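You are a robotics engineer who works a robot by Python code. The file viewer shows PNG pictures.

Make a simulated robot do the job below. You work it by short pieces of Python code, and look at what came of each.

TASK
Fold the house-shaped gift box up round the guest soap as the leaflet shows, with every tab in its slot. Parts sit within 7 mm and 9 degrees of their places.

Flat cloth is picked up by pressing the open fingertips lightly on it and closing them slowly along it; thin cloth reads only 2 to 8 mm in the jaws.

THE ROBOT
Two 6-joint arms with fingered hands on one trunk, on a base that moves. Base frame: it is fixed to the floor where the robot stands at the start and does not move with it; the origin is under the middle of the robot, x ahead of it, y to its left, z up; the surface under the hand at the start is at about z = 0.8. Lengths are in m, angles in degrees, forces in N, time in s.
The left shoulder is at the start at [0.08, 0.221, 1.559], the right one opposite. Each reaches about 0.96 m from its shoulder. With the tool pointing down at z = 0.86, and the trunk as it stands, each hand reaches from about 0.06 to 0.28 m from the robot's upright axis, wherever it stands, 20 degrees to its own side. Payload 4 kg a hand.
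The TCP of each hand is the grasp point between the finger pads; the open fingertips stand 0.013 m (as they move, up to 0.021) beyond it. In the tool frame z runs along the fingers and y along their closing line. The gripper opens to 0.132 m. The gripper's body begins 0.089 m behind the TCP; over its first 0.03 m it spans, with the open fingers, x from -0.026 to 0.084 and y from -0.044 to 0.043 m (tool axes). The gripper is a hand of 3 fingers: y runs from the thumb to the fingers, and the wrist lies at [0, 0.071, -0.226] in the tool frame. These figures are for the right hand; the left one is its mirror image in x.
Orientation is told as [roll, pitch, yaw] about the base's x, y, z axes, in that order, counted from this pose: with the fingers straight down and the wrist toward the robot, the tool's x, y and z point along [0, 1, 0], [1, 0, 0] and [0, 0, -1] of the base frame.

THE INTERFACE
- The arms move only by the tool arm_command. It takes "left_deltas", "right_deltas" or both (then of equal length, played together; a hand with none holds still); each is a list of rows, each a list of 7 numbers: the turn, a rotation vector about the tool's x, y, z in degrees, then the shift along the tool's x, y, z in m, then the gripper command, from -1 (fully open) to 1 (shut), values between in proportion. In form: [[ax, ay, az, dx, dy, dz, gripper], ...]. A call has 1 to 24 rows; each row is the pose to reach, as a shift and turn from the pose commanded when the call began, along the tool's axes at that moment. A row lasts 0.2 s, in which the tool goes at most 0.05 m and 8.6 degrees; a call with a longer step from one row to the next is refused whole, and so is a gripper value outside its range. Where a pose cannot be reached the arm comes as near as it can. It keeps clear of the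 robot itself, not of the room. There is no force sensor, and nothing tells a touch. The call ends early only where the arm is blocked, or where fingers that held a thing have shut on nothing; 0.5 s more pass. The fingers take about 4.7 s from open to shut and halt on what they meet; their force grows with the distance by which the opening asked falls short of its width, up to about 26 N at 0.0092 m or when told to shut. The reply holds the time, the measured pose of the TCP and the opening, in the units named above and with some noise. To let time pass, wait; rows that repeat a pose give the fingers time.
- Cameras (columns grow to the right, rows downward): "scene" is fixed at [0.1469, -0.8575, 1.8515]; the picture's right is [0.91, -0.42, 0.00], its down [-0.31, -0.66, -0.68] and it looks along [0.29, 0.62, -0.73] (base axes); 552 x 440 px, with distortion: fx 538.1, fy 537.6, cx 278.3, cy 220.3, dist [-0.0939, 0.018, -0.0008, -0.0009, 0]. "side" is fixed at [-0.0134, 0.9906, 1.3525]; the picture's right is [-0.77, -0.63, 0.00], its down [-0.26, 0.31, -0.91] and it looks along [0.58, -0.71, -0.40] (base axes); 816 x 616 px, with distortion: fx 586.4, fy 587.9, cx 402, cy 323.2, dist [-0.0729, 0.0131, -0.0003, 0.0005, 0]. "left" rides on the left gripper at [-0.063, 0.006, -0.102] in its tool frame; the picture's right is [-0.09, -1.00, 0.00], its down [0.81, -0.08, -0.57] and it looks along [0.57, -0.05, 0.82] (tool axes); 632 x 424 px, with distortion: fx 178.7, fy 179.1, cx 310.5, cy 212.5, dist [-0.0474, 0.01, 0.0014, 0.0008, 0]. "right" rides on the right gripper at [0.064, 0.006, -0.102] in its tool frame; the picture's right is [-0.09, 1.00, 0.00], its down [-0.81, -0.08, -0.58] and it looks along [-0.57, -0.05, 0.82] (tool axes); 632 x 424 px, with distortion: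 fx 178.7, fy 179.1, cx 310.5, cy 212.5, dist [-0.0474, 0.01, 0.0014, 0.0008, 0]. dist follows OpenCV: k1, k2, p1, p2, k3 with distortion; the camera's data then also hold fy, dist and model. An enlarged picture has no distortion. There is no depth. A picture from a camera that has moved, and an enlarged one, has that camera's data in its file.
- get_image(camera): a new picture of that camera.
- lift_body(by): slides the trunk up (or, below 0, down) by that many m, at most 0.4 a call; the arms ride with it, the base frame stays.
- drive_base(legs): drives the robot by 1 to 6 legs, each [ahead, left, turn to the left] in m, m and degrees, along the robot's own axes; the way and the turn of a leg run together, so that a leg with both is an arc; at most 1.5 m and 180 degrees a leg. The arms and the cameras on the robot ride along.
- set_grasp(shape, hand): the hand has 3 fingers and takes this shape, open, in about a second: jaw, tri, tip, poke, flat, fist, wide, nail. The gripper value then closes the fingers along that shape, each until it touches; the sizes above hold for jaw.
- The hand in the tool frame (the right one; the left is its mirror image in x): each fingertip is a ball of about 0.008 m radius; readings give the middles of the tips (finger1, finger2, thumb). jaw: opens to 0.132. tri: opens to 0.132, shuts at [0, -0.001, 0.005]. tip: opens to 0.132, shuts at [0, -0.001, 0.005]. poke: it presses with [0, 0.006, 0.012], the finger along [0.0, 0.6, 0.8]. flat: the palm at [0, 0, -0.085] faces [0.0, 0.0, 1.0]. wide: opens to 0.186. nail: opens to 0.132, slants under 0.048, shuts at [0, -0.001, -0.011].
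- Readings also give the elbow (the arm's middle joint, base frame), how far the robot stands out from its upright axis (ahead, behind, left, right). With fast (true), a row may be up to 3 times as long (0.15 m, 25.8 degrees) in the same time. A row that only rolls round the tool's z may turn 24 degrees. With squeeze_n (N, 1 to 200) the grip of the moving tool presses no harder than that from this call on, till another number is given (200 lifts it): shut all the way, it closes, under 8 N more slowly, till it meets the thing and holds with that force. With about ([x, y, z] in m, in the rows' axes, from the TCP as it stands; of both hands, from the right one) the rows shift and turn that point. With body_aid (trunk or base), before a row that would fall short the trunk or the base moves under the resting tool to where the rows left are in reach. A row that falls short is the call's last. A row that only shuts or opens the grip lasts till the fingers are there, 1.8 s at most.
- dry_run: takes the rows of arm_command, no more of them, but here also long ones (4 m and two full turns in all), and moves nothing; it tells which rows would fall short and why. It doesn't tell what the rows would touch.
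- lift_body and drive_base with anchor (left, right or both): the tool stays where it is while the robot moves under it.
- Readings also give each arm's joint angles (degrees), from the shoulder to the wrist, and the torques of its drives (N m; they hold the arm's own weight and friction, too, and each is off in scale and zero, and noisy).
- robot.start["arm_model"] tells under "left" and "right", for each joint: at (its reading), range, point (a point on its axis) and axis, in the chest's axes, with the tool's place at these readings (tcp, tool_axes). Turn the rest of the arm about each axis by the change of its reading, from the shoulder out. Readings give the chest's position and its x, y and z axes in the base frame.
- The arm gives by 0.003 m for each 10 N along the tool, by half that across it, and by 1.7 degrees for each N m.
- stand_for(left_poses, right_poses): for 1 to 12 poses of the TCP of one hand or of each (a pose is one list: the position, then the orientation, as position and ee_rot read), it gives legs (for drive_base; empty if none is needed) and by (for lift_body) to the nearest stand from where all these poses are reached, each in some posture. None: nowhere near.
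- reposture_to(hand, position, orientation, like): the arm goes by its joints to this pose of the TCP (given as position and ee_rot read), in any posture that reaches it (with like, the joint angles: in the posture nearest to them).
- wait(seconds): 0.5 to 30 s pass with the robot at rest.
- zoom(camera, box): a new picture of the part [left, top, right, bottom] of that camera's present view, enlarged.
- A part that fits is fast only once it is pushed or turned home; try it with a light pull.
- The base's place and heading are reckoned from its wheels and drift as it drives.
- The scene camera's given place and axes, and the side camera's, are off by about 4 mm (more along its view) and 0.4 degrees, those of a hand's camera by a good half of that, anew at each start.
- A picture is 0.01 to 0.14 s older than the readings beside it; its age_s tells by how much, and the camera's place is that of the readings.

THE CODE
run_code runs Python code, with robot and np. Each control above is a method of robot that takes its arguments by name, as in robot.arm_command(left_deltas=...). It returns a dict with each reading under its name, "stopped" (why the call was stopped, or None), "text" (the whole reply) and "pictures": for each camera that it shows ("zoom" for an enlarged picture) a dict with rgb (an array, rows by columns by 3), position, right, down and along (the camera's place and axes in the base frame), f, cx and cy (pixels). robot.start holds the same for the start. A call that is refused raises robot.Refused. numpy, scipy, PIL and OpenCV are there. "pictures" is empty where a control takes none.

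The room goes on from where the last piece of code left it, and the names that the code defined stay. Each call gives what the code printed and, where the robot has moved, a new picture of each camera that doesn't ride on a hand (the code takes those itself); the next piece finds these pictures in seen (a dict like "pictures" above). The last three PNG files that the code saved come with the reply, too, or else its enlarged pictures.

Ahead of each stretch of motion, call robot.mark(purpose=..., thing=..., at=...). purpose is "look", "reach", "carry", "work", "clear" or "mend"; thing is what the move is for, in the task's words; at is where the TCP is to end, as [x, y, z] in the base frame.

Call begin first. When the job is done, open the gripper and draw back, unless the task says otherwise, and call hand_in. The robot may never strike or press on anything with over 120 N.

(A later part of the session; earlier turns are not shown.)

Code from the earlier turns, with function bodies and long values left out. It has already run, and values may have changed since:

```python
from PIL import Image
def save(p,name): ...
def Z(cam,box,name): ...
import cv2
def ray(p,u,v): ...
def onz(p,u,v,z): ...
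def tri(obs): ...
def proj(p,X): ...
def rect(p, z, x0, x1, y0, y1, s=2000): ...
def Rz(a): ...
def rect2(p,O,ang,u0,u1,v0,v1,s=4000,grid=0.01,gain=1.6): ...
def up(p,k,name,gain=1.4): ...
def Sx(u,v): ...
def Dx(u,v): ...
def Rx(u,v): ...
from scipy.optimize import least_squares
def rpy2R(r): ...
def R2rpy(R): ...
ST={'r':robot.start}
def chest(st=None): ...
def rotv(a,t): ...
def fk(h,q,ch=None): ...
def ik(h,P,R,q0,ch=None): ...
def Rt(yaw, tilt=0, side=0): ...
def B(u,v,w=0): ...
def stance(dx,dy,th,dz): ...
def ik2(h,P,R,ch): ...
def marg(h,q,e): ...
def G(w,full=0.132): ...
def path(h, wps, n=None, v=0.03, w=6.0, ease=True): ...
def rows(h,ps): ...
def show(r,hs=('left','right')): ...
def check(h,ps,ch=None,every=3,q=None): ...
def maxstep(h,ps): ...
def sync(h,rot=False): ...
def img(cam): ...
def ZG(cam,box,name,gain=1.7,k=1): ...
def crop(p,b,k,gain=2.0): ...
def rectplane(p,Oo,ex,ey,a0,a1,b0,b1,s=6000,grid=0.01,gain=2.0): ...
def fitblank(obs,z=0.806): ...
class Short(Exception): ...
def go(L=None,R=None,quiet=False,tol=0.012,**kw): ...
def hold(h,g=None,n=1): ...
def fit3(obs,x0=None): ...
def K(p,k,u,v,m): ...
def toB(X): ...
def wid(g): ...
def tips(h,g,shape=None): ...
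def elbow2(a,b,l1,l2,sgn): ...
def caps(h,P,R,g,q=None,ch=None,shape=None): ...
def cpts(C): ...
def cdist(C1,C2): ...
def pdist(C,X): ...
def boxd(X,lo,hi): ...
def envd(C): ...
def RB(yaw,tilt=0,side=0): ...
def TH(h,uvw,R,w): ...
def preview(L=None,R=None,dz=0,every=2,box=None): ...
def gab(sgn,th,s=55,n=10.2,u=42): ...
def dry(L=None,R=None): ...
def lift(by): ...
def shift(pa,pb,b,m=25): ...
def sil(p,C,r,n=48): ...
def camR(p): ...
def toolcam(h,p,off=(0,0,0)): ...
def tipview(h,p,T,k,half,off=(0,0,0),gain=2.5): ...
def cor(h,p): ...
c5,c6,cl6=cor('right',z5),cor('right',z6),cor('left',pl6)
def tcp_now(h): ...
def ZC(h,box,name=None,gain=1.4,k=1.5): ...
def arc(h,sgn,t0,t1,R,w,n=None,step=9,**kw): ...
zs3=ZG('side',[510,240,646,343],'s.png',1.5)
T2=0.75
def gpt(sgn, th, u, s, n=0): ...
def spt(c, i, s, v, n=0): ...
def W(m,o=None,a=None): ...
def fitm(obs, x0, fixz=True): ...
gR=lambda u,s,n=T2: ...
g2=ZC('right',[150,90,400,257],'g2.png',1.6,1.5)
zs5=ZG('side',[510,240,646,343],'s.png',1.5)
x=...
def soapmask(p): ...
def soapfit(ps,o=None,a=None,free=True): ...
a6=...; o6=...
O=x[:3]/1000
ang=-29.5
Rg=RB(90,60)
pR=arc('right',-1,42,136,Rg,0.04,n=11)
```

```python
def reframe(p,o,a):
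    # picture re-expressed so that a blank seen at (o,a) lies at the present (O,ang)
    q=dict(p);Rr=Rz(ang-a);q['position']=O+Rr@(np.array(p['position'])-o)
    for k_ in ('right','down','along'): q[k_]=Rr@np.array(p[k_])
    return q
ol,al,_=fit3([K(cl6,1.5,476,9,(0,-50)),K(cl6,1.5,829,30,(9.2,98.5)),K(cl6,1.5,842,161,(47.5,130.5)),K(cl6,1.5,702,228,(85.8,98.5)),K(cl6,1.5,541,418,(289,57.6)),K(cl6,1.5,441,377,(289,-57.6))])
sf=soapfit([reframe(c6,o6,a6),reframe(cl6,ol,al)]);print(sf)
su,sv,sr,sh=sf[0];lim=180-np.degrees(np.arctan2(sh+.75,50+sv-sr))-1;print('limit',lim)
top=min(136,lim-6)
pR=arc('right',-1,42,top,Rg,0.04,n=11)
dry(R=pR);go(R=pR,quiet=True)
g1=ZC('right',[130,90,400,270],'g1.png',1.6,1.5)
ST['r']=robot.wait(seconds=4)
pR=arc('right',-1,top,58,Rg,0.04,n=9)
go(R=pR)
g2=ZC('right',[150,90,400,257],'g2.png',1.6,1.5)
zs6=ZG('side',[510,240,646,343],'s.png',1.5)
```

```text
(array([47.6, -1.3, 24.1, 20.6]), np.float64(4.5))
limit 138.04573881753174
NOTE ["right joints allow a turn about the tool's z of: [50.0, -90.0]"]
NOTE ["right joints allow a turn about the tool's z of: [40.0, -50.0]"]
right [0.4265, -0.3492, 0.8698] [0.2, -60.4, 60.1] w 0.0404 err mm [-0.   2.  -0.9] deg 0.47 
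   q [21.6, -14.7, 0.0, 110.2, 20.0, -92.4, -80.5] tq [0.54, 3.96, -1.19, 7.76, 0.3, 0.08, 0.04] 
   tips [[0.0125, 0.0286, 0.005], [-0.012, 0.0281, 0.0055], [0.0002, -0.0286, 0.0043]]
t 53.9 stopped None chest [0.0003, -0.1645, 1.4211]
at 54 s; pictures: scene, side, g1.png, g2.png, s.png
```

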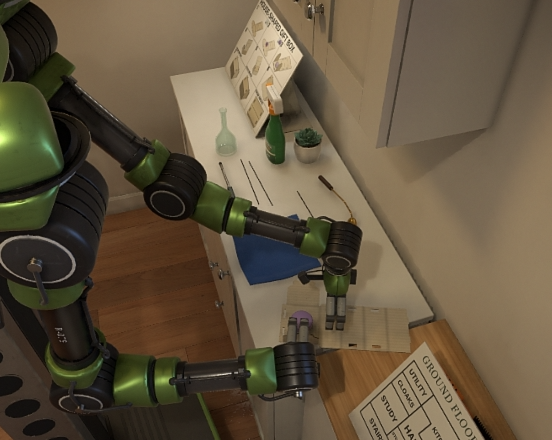

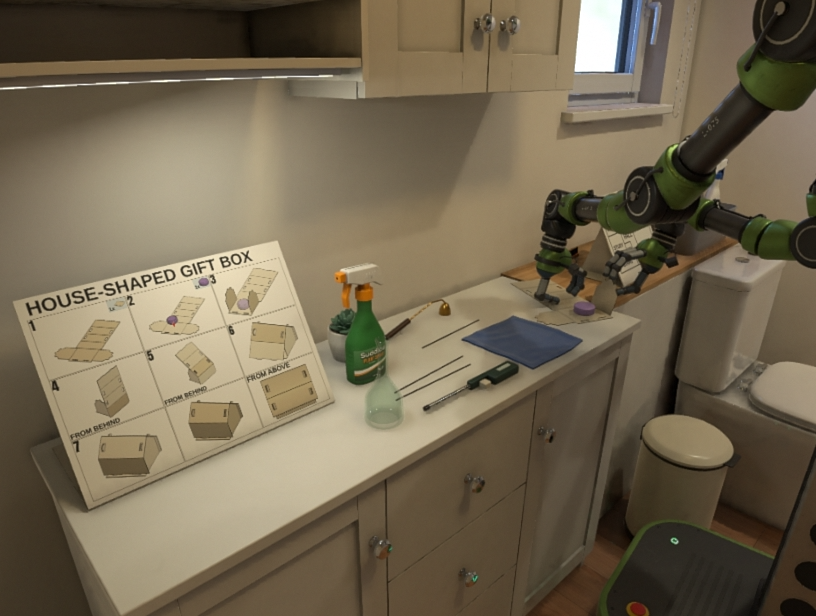

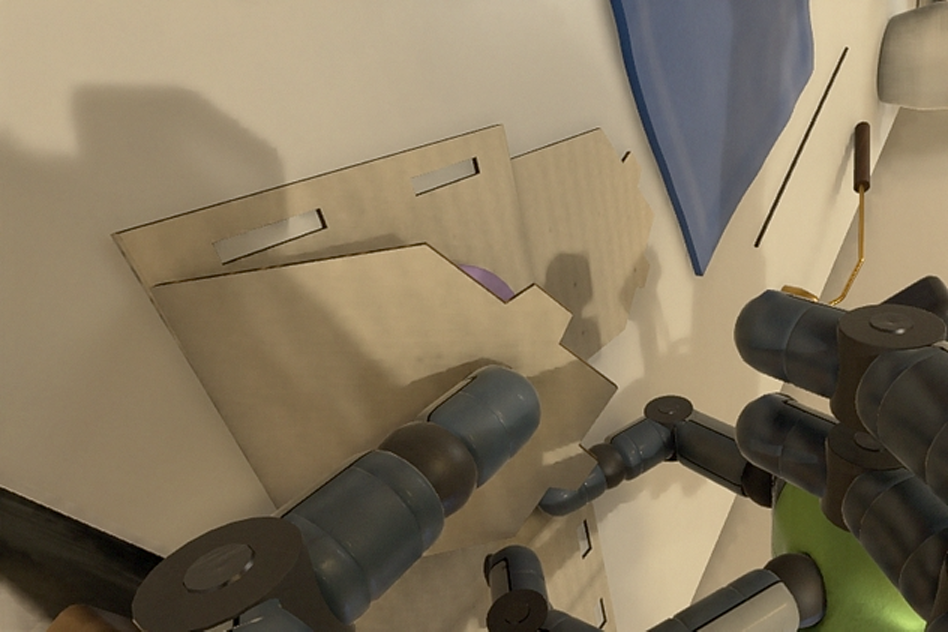

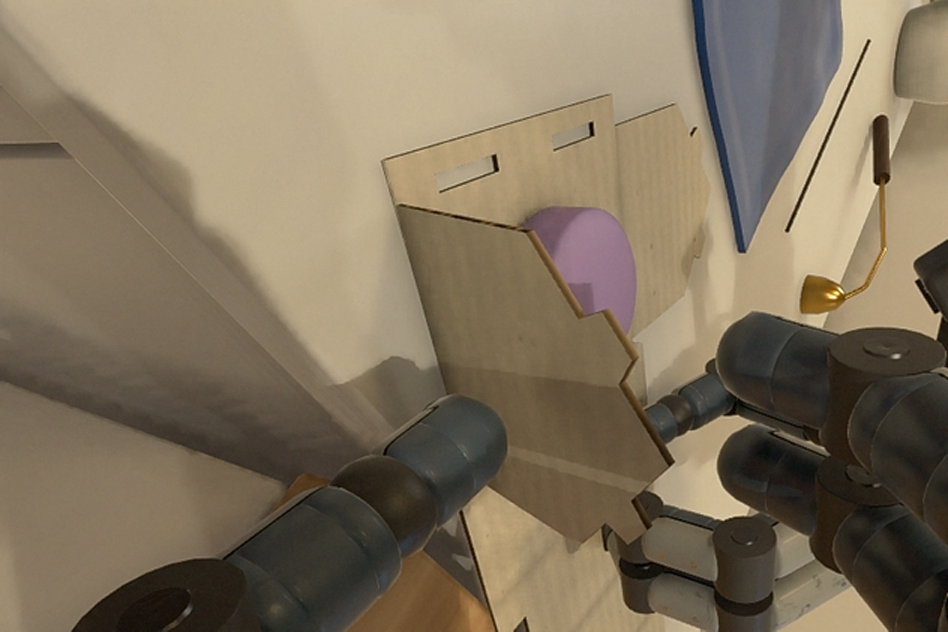

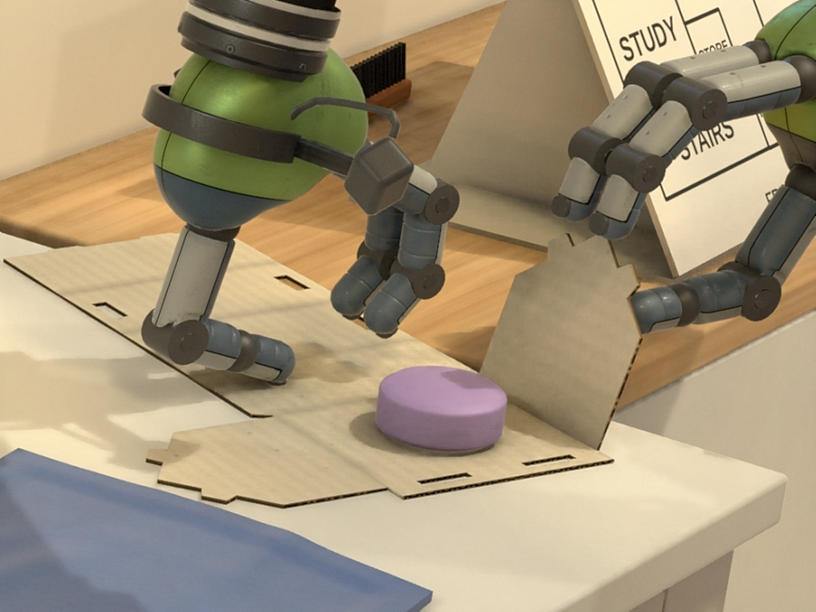

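```python
fitm([K(g1,1.5,111,235,(0,-50)),K(g1,1.5,502,125,(0,50)),K(g1,1.5,599,128,(9.2,98.5)),K(g1,1.5,425,244,gR(9.2,48.5)),K(g1,1.5,506,303,gR(23,60)),K(g1,1.5,616,385,gR(47.5,80.5)),K(g1,1.5,559,344,gR(34,69.3)),K(g1,1.5,515,536,gR(85.8,48.5))],[130])
x=fitm([K(g2,1.5,382,161,(0,-50)),K(g2,1.5,611,95,(0,50)),K(g2,1.5,676,104,(9.2,98.5)),K(g2,1.5,527,233,gR(9.2,48.5)),K(g2,1.5,579,319,gR(23,60)),K(g2,1.5,668,467,gR(47.5,80.5)),K(g2,1.5,619,385,gR(34,69.3)),K(g2,1.5,569,553,gR(85.8,48.5))],[70])
```

```text
dO [-0.2  0.2  2. ] ang -29.38 par [133.4] res 2.2
dO [ 0.  -2.4  1.4] ang -29.87 par [75.4] res 5.0
at 54 s; pictures: none, as the robot has not moved
```

```python
pR=arc('right',-1,58,135.5,Rg,0.04,n=9)
dry(R=pR);go(R=pR,quiet=True)
ST['r']=robot.wait(seconds=13)
g1=ZC('right',[130,90,400,270],'g1.png',1.6,1.5)
zs7=ZG('side',[510,240,646,343],'s.png',1.5)
pR=arc('right',-1,135.5,68,Rg,0.04,n=8)
go(R=pR)
g2=ZC('right',[150,90,400,257],'g2.png',1.6,1.5)
zs8=ZG('side',[510,240,646,343],None,1.5)
```

```text
NOTE ["right joints allow a turn about the tool's z of: [60.0, -90.0]"]
NOTE ["right joints allow a turn about the tool's z of: [40.0, -50.0]"]
right [0.4309, -0.3444, 0.876] [0.1, -60.3, 60.2] w 0.0391 err mm [ 0.6  0.1 -0.7] deg 0.37 
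   q [20.3, -14.4, 0.0, 110.9, 19.9, -92.9, -78.9] tq [0.78, 3.1, -1.24, 8.1, 0.31, 0.01, 0.0] 
   tips [[0.0125, 0.0286, 0.005], [-0.012, 0.0281, 0.0055], [0.0001, -0.0293, 0.0041]]
t 71.5 stopped None chest [0.0003, -0.1644, 1.4211]
at 72 s; pictures: scene, side, g1.png, s.png, g2.png
```

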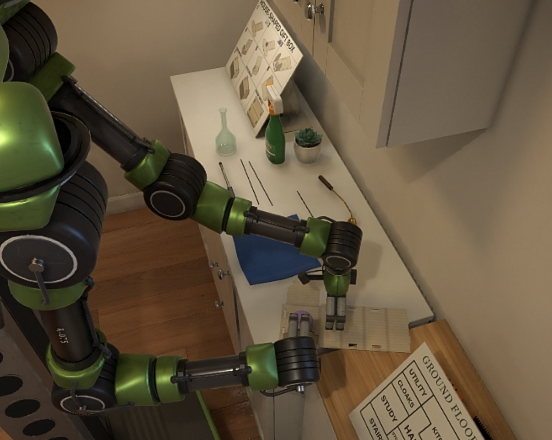

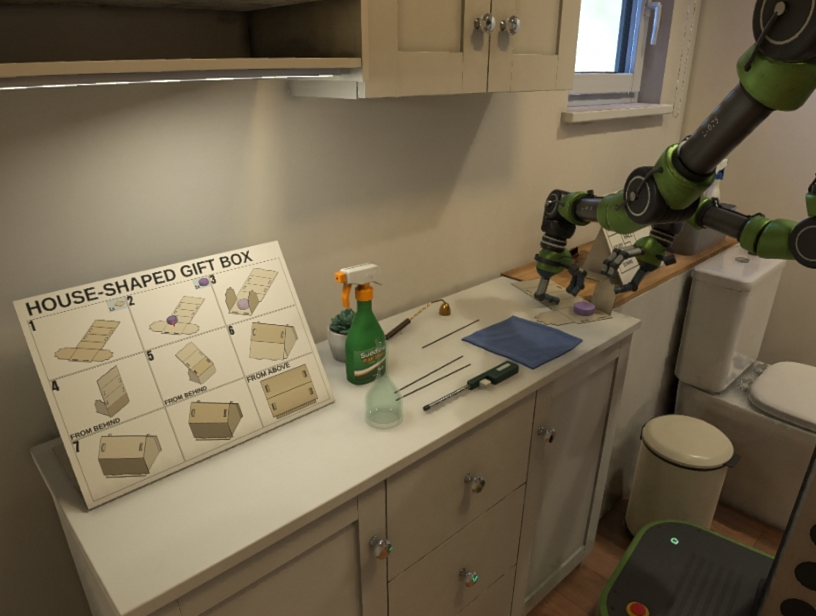

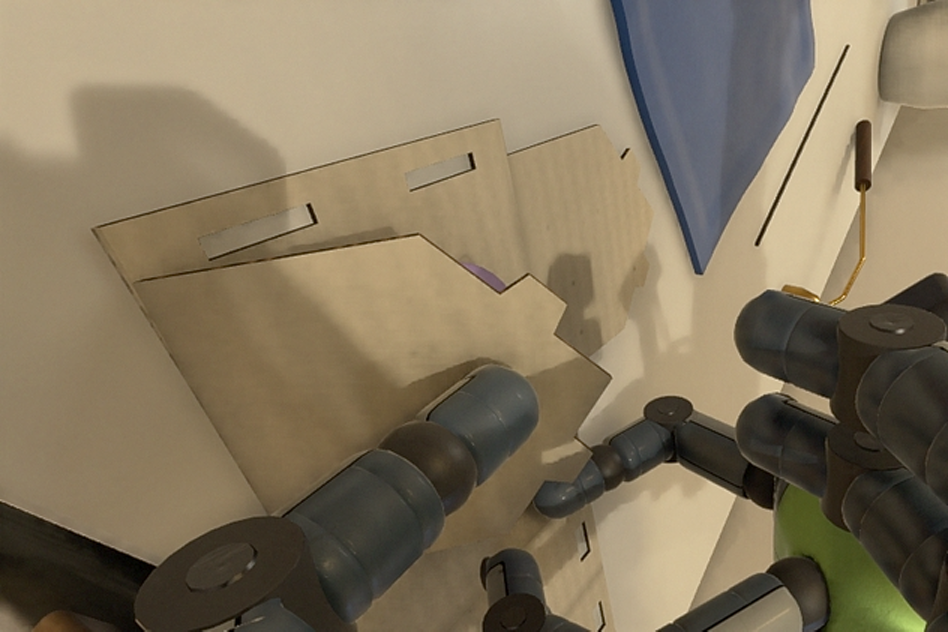

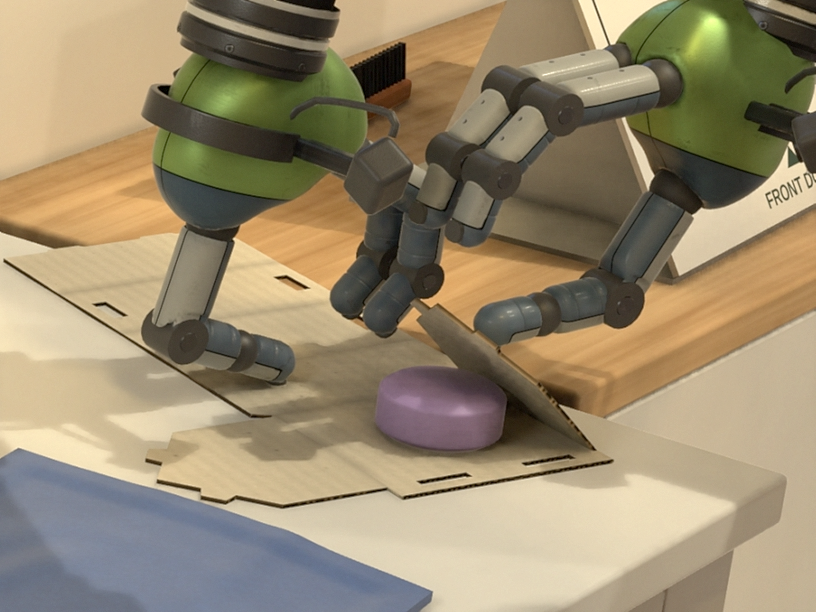

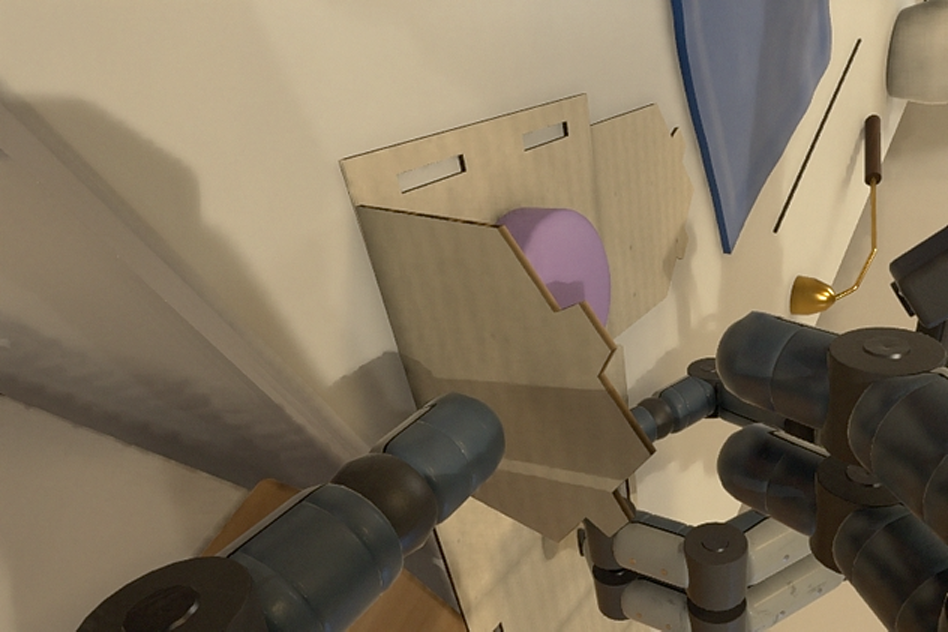

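```python
fitm([K(g1,1.5,92,229,(0,-50)),K(g1,1.5,499,120,(0,50)),K(g1,1.5,598,125,(9.2,98.5)),K(g1,1.5,419,235,gR(9.2,48.5)),K(g1,1.5,501,293,gR(23,60)),K(g1,1.5,611,377,gR(47.5,80.5)),K(g1,1.5,554,334,gR(34,69.3))],[130])
x=fitm([K(g2,1.5,339,161,(0,-50)),K(g2,1.5,585,94,(0,50)),K(g2,1.5,654,104,(9.2,98.5)),K(g2,1.5,499,227,gR(9.2,48.5)),K(g2,1.5,556,312,gR(23,60)),K(g2,1.5,651,455,gR(47.5,80.5)),K(g2,1.5,598,376,gR(34,69.3)),K(g2,1.5,557,543,gR(85.8,48.5))],[70])
for z_ in (zs6,zs8): pass
Image.fromarray(np.hstack([crop(z_,[440,190,700,480],2,1.5) for z_ in (zs6,zs8)])).save('s.png')
fitm([(zs7,*uv,m) for uv,m in zip([(405,496),(613,461),(286,504),(539,383),(438,305),(5,260)],[(0,50),(0,-50),(9.2,98.5),gR(9.2,48.5,0),gR(47.5,80.5,0),(289,57.6)])],[130])
```

```text
dO [ 0.7 -0.5  2.1] ang -29.65 par [136.3] res 2.5
dO [-0.  -0.3  1.4] ang -29.55 par [81.] res 1.5
dO [ 4.  -3.2  1.9] ang -29.56 par [134.4] res 2.1
at 72 s; pictures: s.png
```

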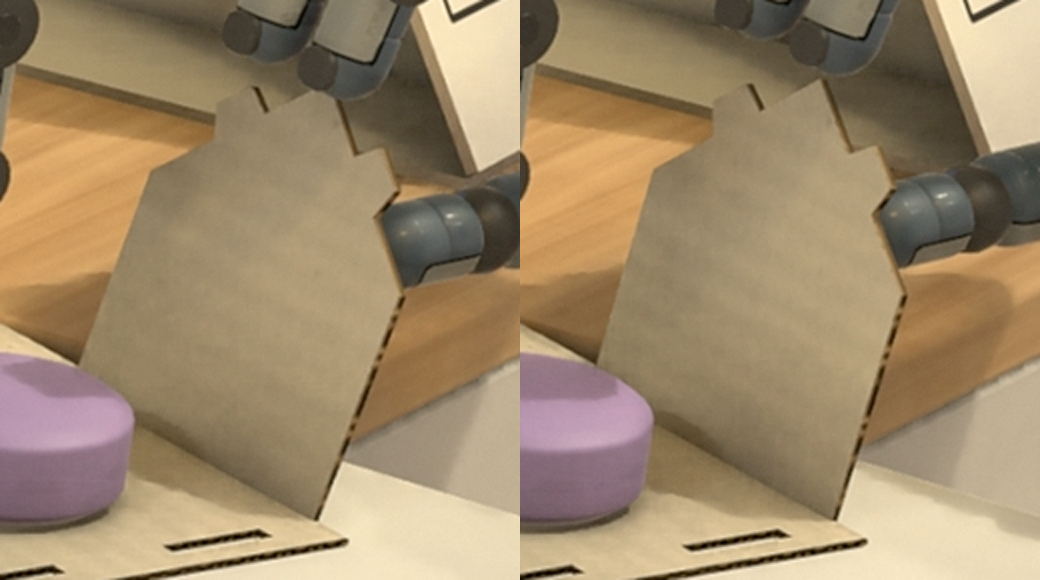

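```python
pR=arc('right',-1,68,141.5,Rg,0.04,n=10)
dry(R=pR);go(R=pR)
ST['r']=robot.wait(seconds=4)
g1=ZC('right',[130,90,400,270],'g1.png',1.6,1.5)
zs7=ZG('side',[510,240,646,343],None,1.5)
pR=arc('right',-1,141.5,76,Rg,0.04,n=8)
go(R=pR)
g2=ZC('right',[150,90,400,257],'g2.png',1.6,1.5)
zs9=ZG('side',[510,240,646,343],None,1.5)
Image.fromarray(np.hstack([crop(z_,[360,190,660,510],2,1.5) for z_ in (zs7,zs9)])).save('s.png')
print('soap shift',shift(zs3,zs9,[370,360,450,450]))
```

```text
NOTE ["right joints allow a turn about the tool's z of: [60.0, -90.0]"]
right [0.4628, -0.2852, 0.8718] [0.3, -60.1, 60.3] w 0.0393 err mm [-0.4  1.2  0.1] deg 0.19 
   q [7.8, -11.7, 0.0, 107.9, 18.6, -88.6, -67.3] tq [0.38, 5.04, -1.42, 7.73, 0.38, 0.21, 0.06] 
   tips [[0.0125, 0.0286, 0.005], [-0.012, 0.0281, 0.0055], [0.0001, -0.0293, 0.0041]]
t 74.5 stopped None chest [0.0003, -0.1644, 1.4211]
NOTE ["right joints allow a turn about the tool's z of: [40.0, -50.0]"]
right [0.4355, -0.3381, 0.8808] [0.1, -60.2, 60.4] w 0.0401 err mm [1.8 0.4 0.4] deg 0.21 
   q [18.8, -14.1, 0.0, 111.3, 19.9, -93.1, -77.3] tq [0.68, 3.04, -1.48, 7.75, 0.35, 0.03, 0.03] 
   tips [[0.0125, 0.0286, 0.005], [-0.012, 0.0281, 0.0055], [0.0001, -0.0293, 0.0041]]
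t 80.5 stopped None chest [0.0004, -0.1645, 1.4211]
soap shift [-3.05  0.44  0.94]
at 80 s; pictures: scene, side, g1.png, g2.png, s.png
```

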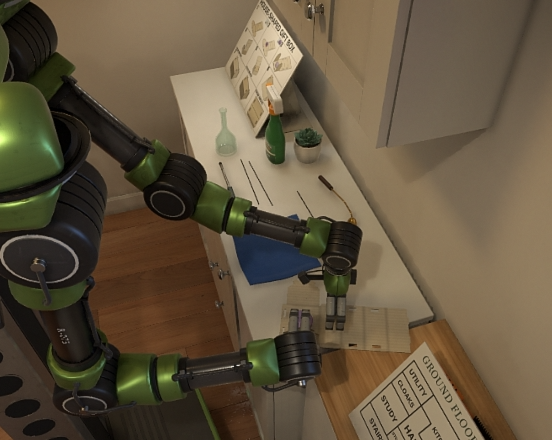

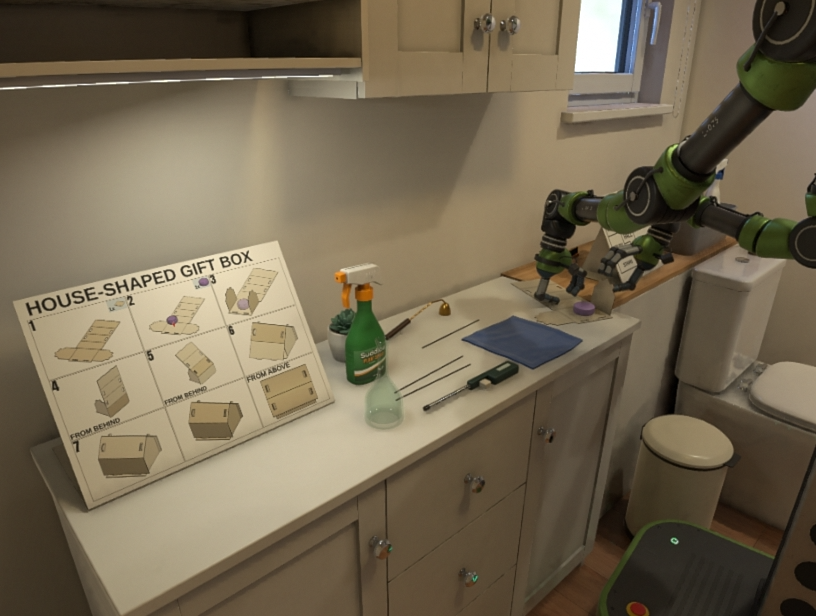

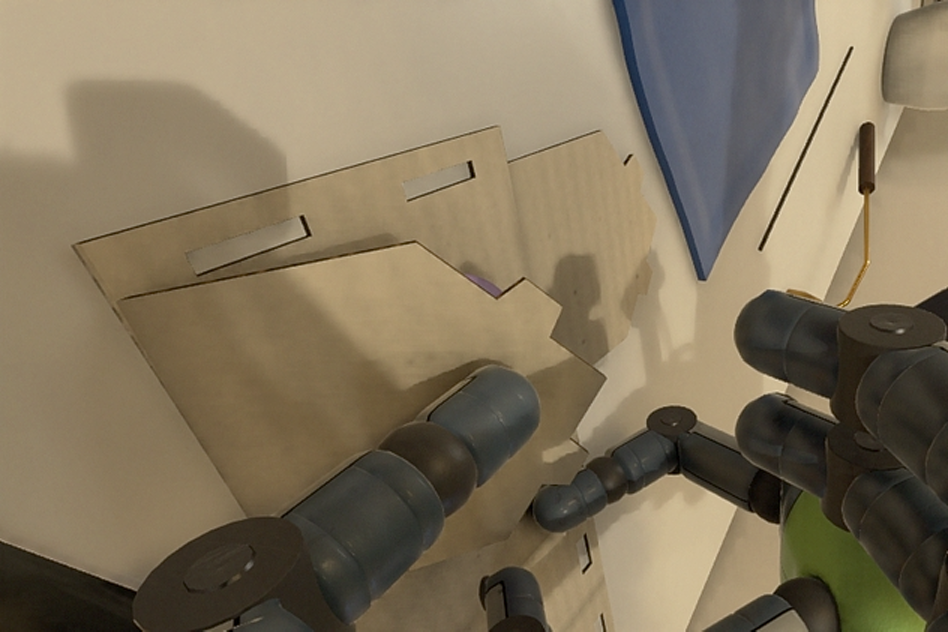

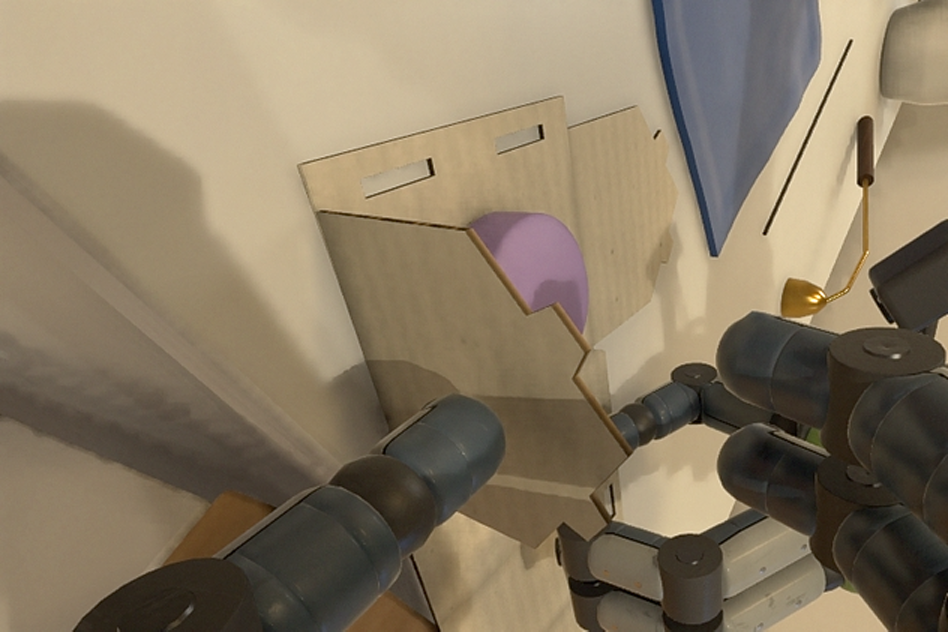

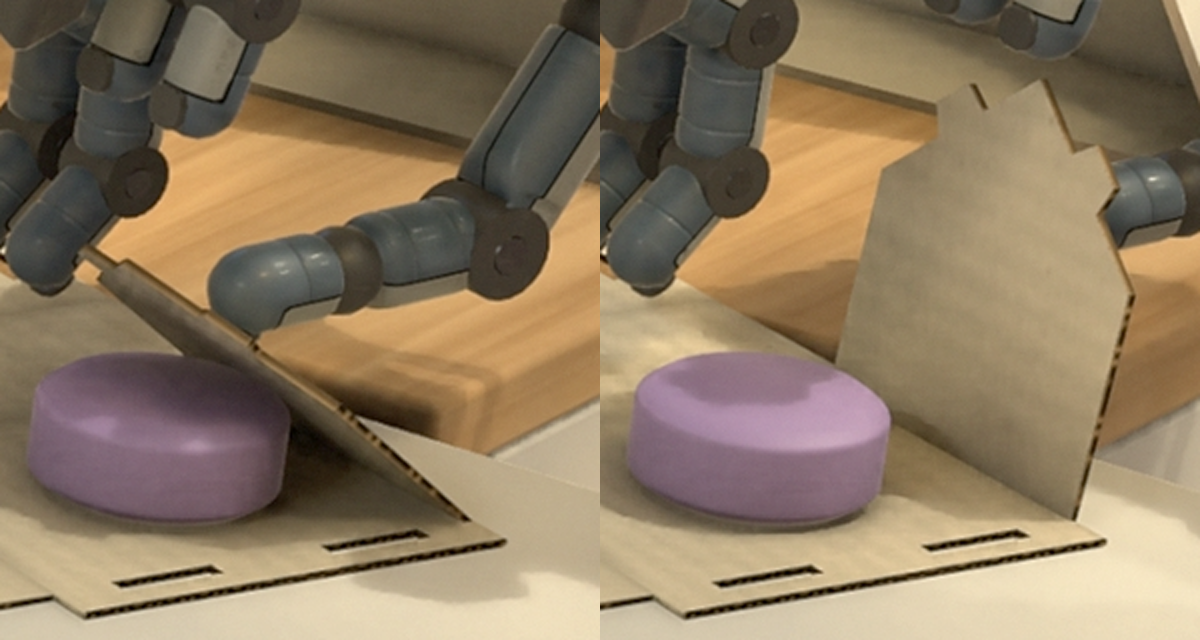

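```python
fitm([K(g1,1.5,73,245,(0,-50)),K(g1,1.5,499,126,(0,50)),K(g1,1.5,600,131,(9.2,98.5)),K(g1,1.5,416,242,gR(9.2,48.5)),K(g1,1.5,496,298,gR(23,60)),K(g1,1.5,606,377,gR(47.5,80.5)),K(g1,1.5,550,337,gR(34,69.3))],[130])
x=fitm([K(g2,1.5,299,165,(0,-50)),K(g2,1.5,563,97,(0,50)),K(g2,1.5,637,107,(9.2,98.5)),K(g2,1.5,467,231,gR(9.2,48.5)),K(g2,1.5,528,316,gR(23,60)),K(g2,1.5,628,458,gR(47.5,80.5)),K(g2,1.5,573,379,gR(34,69.3)),K(g2,1.5,531,550,gR(85.8,48.5))],[70])
c=lambda u,v:(360+(u-600+.5)/2-.5,190+(v+.5)/2-.5)
fitm([(zs9,*uv,m) for uv,m in zip([c(687,613),c(1106,540),(285,504),c(1041,81),c(1128,296),c(882,171),(5,260)],[(0,50),(0,-50),(9.2,98.5),gR(47.5,80.5,-T2),gR(9.2,48.5,-T2),gR(85.8,48.5,-T2),(289,57.6)])],[80])
```

```text
dO [-0.3  0.6  1.9] ang -29.63 par [141.5] res 2.0
dO [ 0.2 -0.3  1.3] ang -29.79 par [84.1] res 2.1
dO [ 3.2 -2.3  2.7] ang -29.61 par [82.9] res 2.7
at 80 s; pictures: none, as the robot has not moved
```

```python
Hm=cv2.getPerspectiveTransform(np.float32([[264,373],[401,386],[447,307],[315,291]]),np.float32([[0,50],[0,-50],[86,-50],[86,50]]))
print('leaflet soap rim',cv2.perspectiveTransform(np.float32([[[323,346],[335,353],[350,355],[366,352],[380,345]]]),Hm)[0].round(1))
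pR=arc('right',-1,76,138,Rg,0.04,n=7)+[TH('right',gab(-1,t),Rg,0.04) for t in (140,142,144,145.5,147)]
dry(R=pR);go(R=pR)
g1=ZC('right',[130,90,400,270],'g1.png',1.6,1.5)
zs7=ZG('side',[510,240,646,343],None,1.5)
Image.fromarray(np.hstack([crop(z_,[340,190,640,510],2,1.5) for z_ in (zs7,zs9)])).save('s.png')
print('soap shift',shift(zs3,zs7,[370,400,450,455]),'floor',shift(zs3,zs7,[400,470,500,505]),'px per mm v',(proj(zs7,B(47,1,10))-proj(zs7,B(47,0,10)))[0])
```

```text
leaflet soap rim [[ 32.2  21.5]
 [ 26.5  10.4]
 [ 26.1  -0.9]
 [ 30.7 -10.8]
 [ 39.2 -17.7]]
NOTE ["right joints allow a turn about the tool's z of: [70.0, -90.0]"]
right [0.4663, -0.2825, 0.8698] [-0.1, -59.9, 60.3] w 0.0383 err mm [1.2 0.5 1.8] deg 0.31 
   q [7.1, -11.3, 0.0, 107.1, 18.2, -87.9, -66.7] tq [-1.74, 4.34, -1.13, 6.21, 0.41, 0.34, 0.15] 
   tips [[0.0125, 0.0286, 0.005], [-0.012, 0.0281, 0.0055], [0.0003, -0.0273, 0.0045]]
t 83.5 stopped None chest [0.0009, -0.1637, 1.4216]
soap shift [-7.65  2.91  0.86] floor [-10.84   1.03   0.96] px per mm v [-2.039   0.3418]
at 83 s; pictures: scene, side, g1.png, s.png
```

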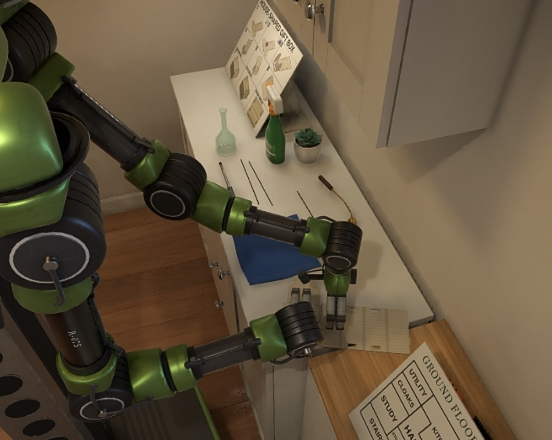

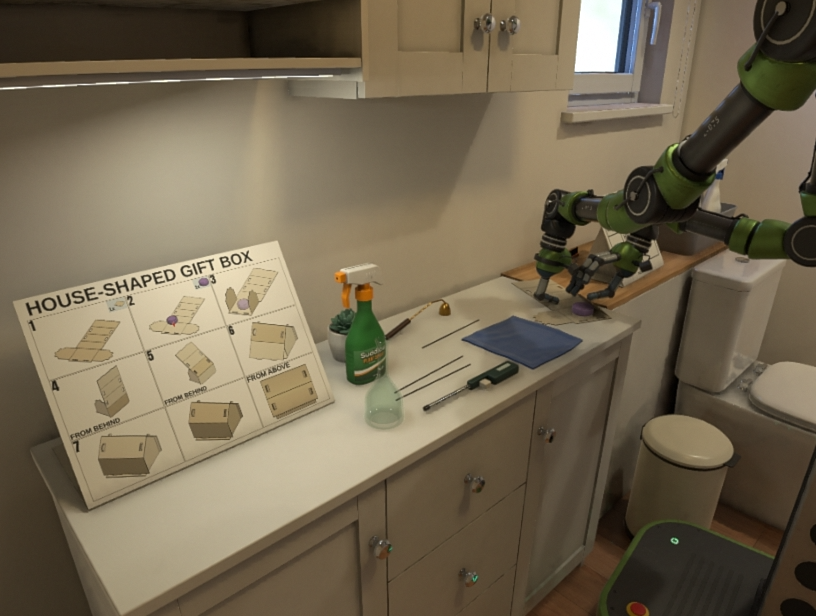

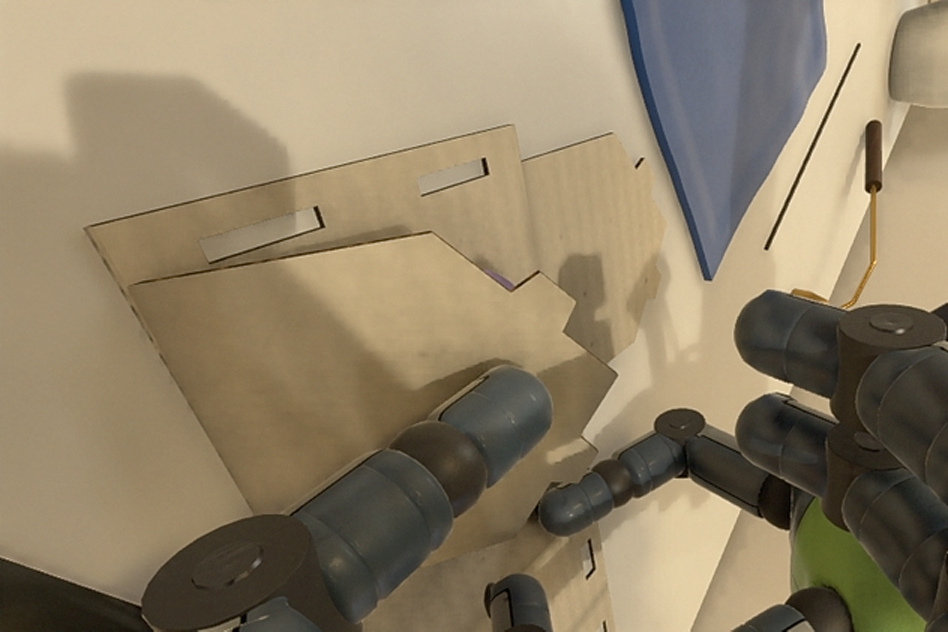

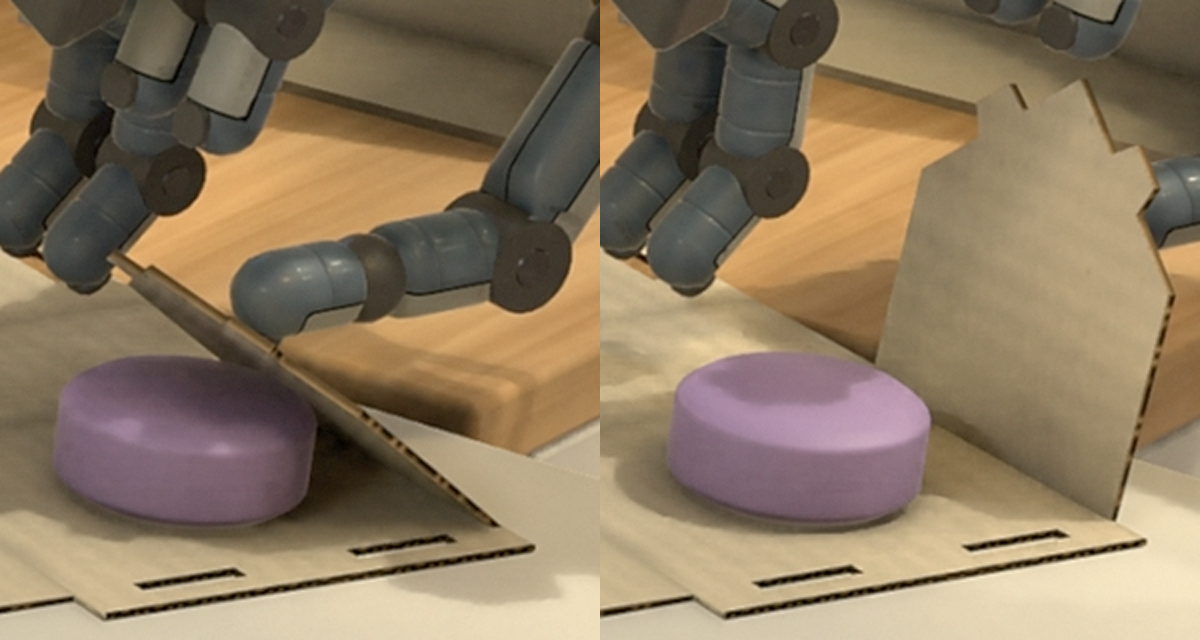

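```python
fitm([K(g1,1.5,84,229,(0,-50)),K(g1,1.5,514,125,(0,50)),K(g1,1.5,613,133,(9.2,98.5)),K(g1,1.5,432,232,gR(9.2,48.5)),K(g1,1.5,511,291,gR(23,60)),K(g1,1.5,617,374,gR(47.5,80.5)),K(g1,1.5,563,332,gR(34,69.3))],[130])
ST['r']=robot.wait(seconds=20);show(ST['r'],['right'])
zs10=ZG('side',[510,240,646,343],None,1.5)
print('soap shift',shift(zs7,zs10,[365,400,445,455]),'floor',shift(zs7,zs10,[390,470,500,505]),'gable tip',shift(zs7,zs10,[400,322,450,360]))
pR=arc('right',-1,147,80,Rg,0.04,n=8)
go(R=pR)
g2=ZC('right',[150,90,400,257],'g2.png',1.6,1.5)
zs11=ZG('side',[510,240,646,343],None,1.5)
Image.fromarray(np.hstack([crop(z_,[360,190,660,510],2,1.5) for z_ in (zs10,zs11)])).save('s.png')
print('soap shift',shift(zs9,zs11,[370,400,450,455]),'floor',shift(zs9,zs11,[400,470,500,505]))
```

```text
dO [-0.5  4.3  2.1] ang -30.93 par [142.5] res 2.1
right [0.4673, -0.2827, 0.8696] [-0.1, -60.0, 60.4] w 0.0399 err mm [2.2 0.3 1.6] deg 0.19 
   q [7.2, -11.1, 0.0, 107.2, 18.4, -88.2, -66.7] tq [-0.03, 3.11, -1.27, 4.69, -0.75, 0.37, 0.31] 
   tips [[0.0125, 0.0286, 0.005], [-0.012, 0.0281, 0.0055], [-0.0001, -0.0287, 0.0045]]
t 103.5 stopped None chest [0.001, -0.1632, 1.4216]
soap shift [-1.47  0.25  0.99] floor [-0.41 -0.09  1.  ] gable tip [-1.74  0.94  0.97]
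NOTE ["right joints allow a turn about the tool's z of: [40.0, -50.0]"]
right [0.437, -0.335, 0.8823] [0.2, -60.3, 60.2] w 0.0396 err mm [1.5 0.4 0.4] deg 0.34 
   q [18.2, -14.0, 0.0, 111.6, 19.8, -93.2, -76.6] tq [0.7, 2.72, -0.88, 7.64, 0.33, 0.05, 0.0] 
   tips [[0.0125, 0.0286, 0.005], [-0.012, 0.0281, 0.0055], [0.001, -0.0305, 0.004]]
t 105.6 stopped None chest [0.0012, -0.1642, 1.4212]
soap shift [-9.9   1.13  0.99] floor [-9.05  0.99  0.97]
at 106 s; pictures: scene, side, g2.png, s.png
```

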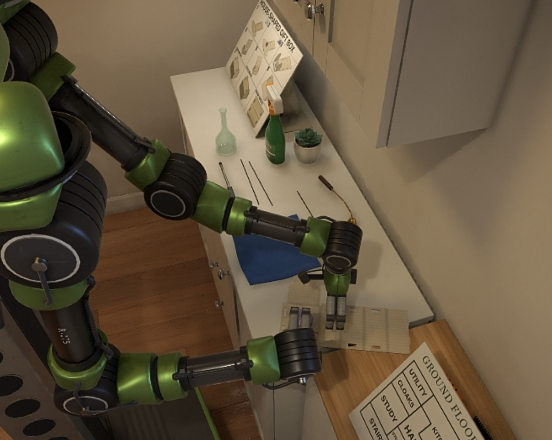

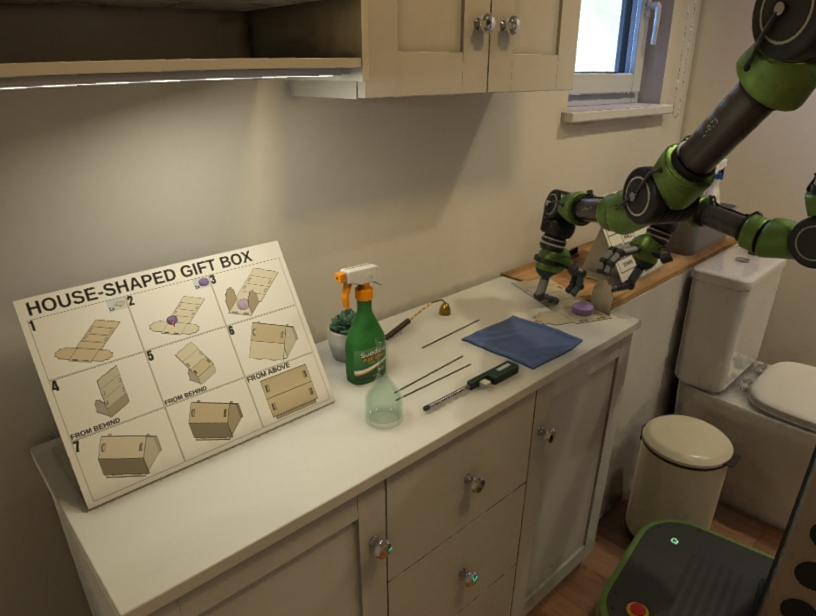

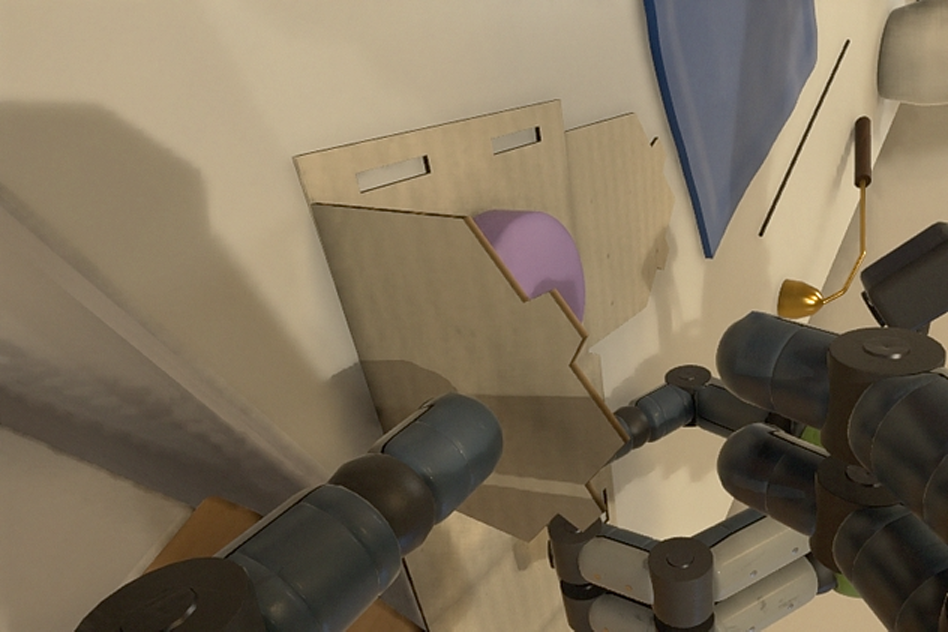

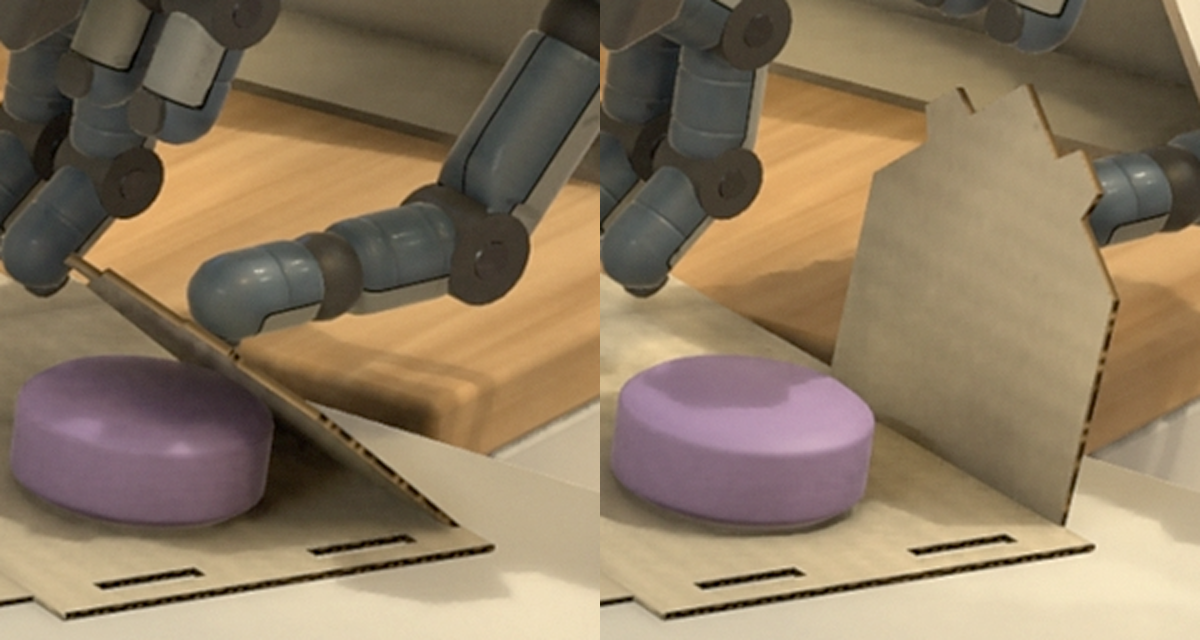

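```python
x=fitm([K(g2,1.5,293,157,(0,-50)),K(g2,1.5,560,100,(0,50)),K(g2,1.5,634,114,(9.2,98.5)),K(g2,1.5,464,218,gR(9.2,48.5)),K(g2,1.5,524,303,gR(23,60)),K(g2,1.5,625,443,gR(47.5,80.5)),K(g2,1.5,569,365,gR(34,69.3)),K(g2,1.5,528,542,gR(85.8,48.5))],[70])
xs=fitm([(zs11,*uv,m) for uv,m in zip([c(666,616),c(1094,546),c(1027,85),c(1113,302),c(874,175)],[(0,50),(0,-50),gR(47.5,80.5,-T2),gR(9.2,48.5,-T2),gR(85.8,48.5,-T2)])],[80])
print(soapfit([zs11],xs[:3]/1000,xs[3]))
pl8=cor('left',img('left'));up(pl8,1.5,'l.png',1.3)
save(zs11,'s.png')
```

```text
dO [-0.4  3.8  1.2] ang -31.1 par [85.7] res 1.3
dO [3.3 1.4 2.3] ang -30.81 par [84.] res 2.5
(array([51.3, -2.4, 24.6, 18.4]), np.float64(1.4))
at 106 s; pictures: l.png, s.png
```

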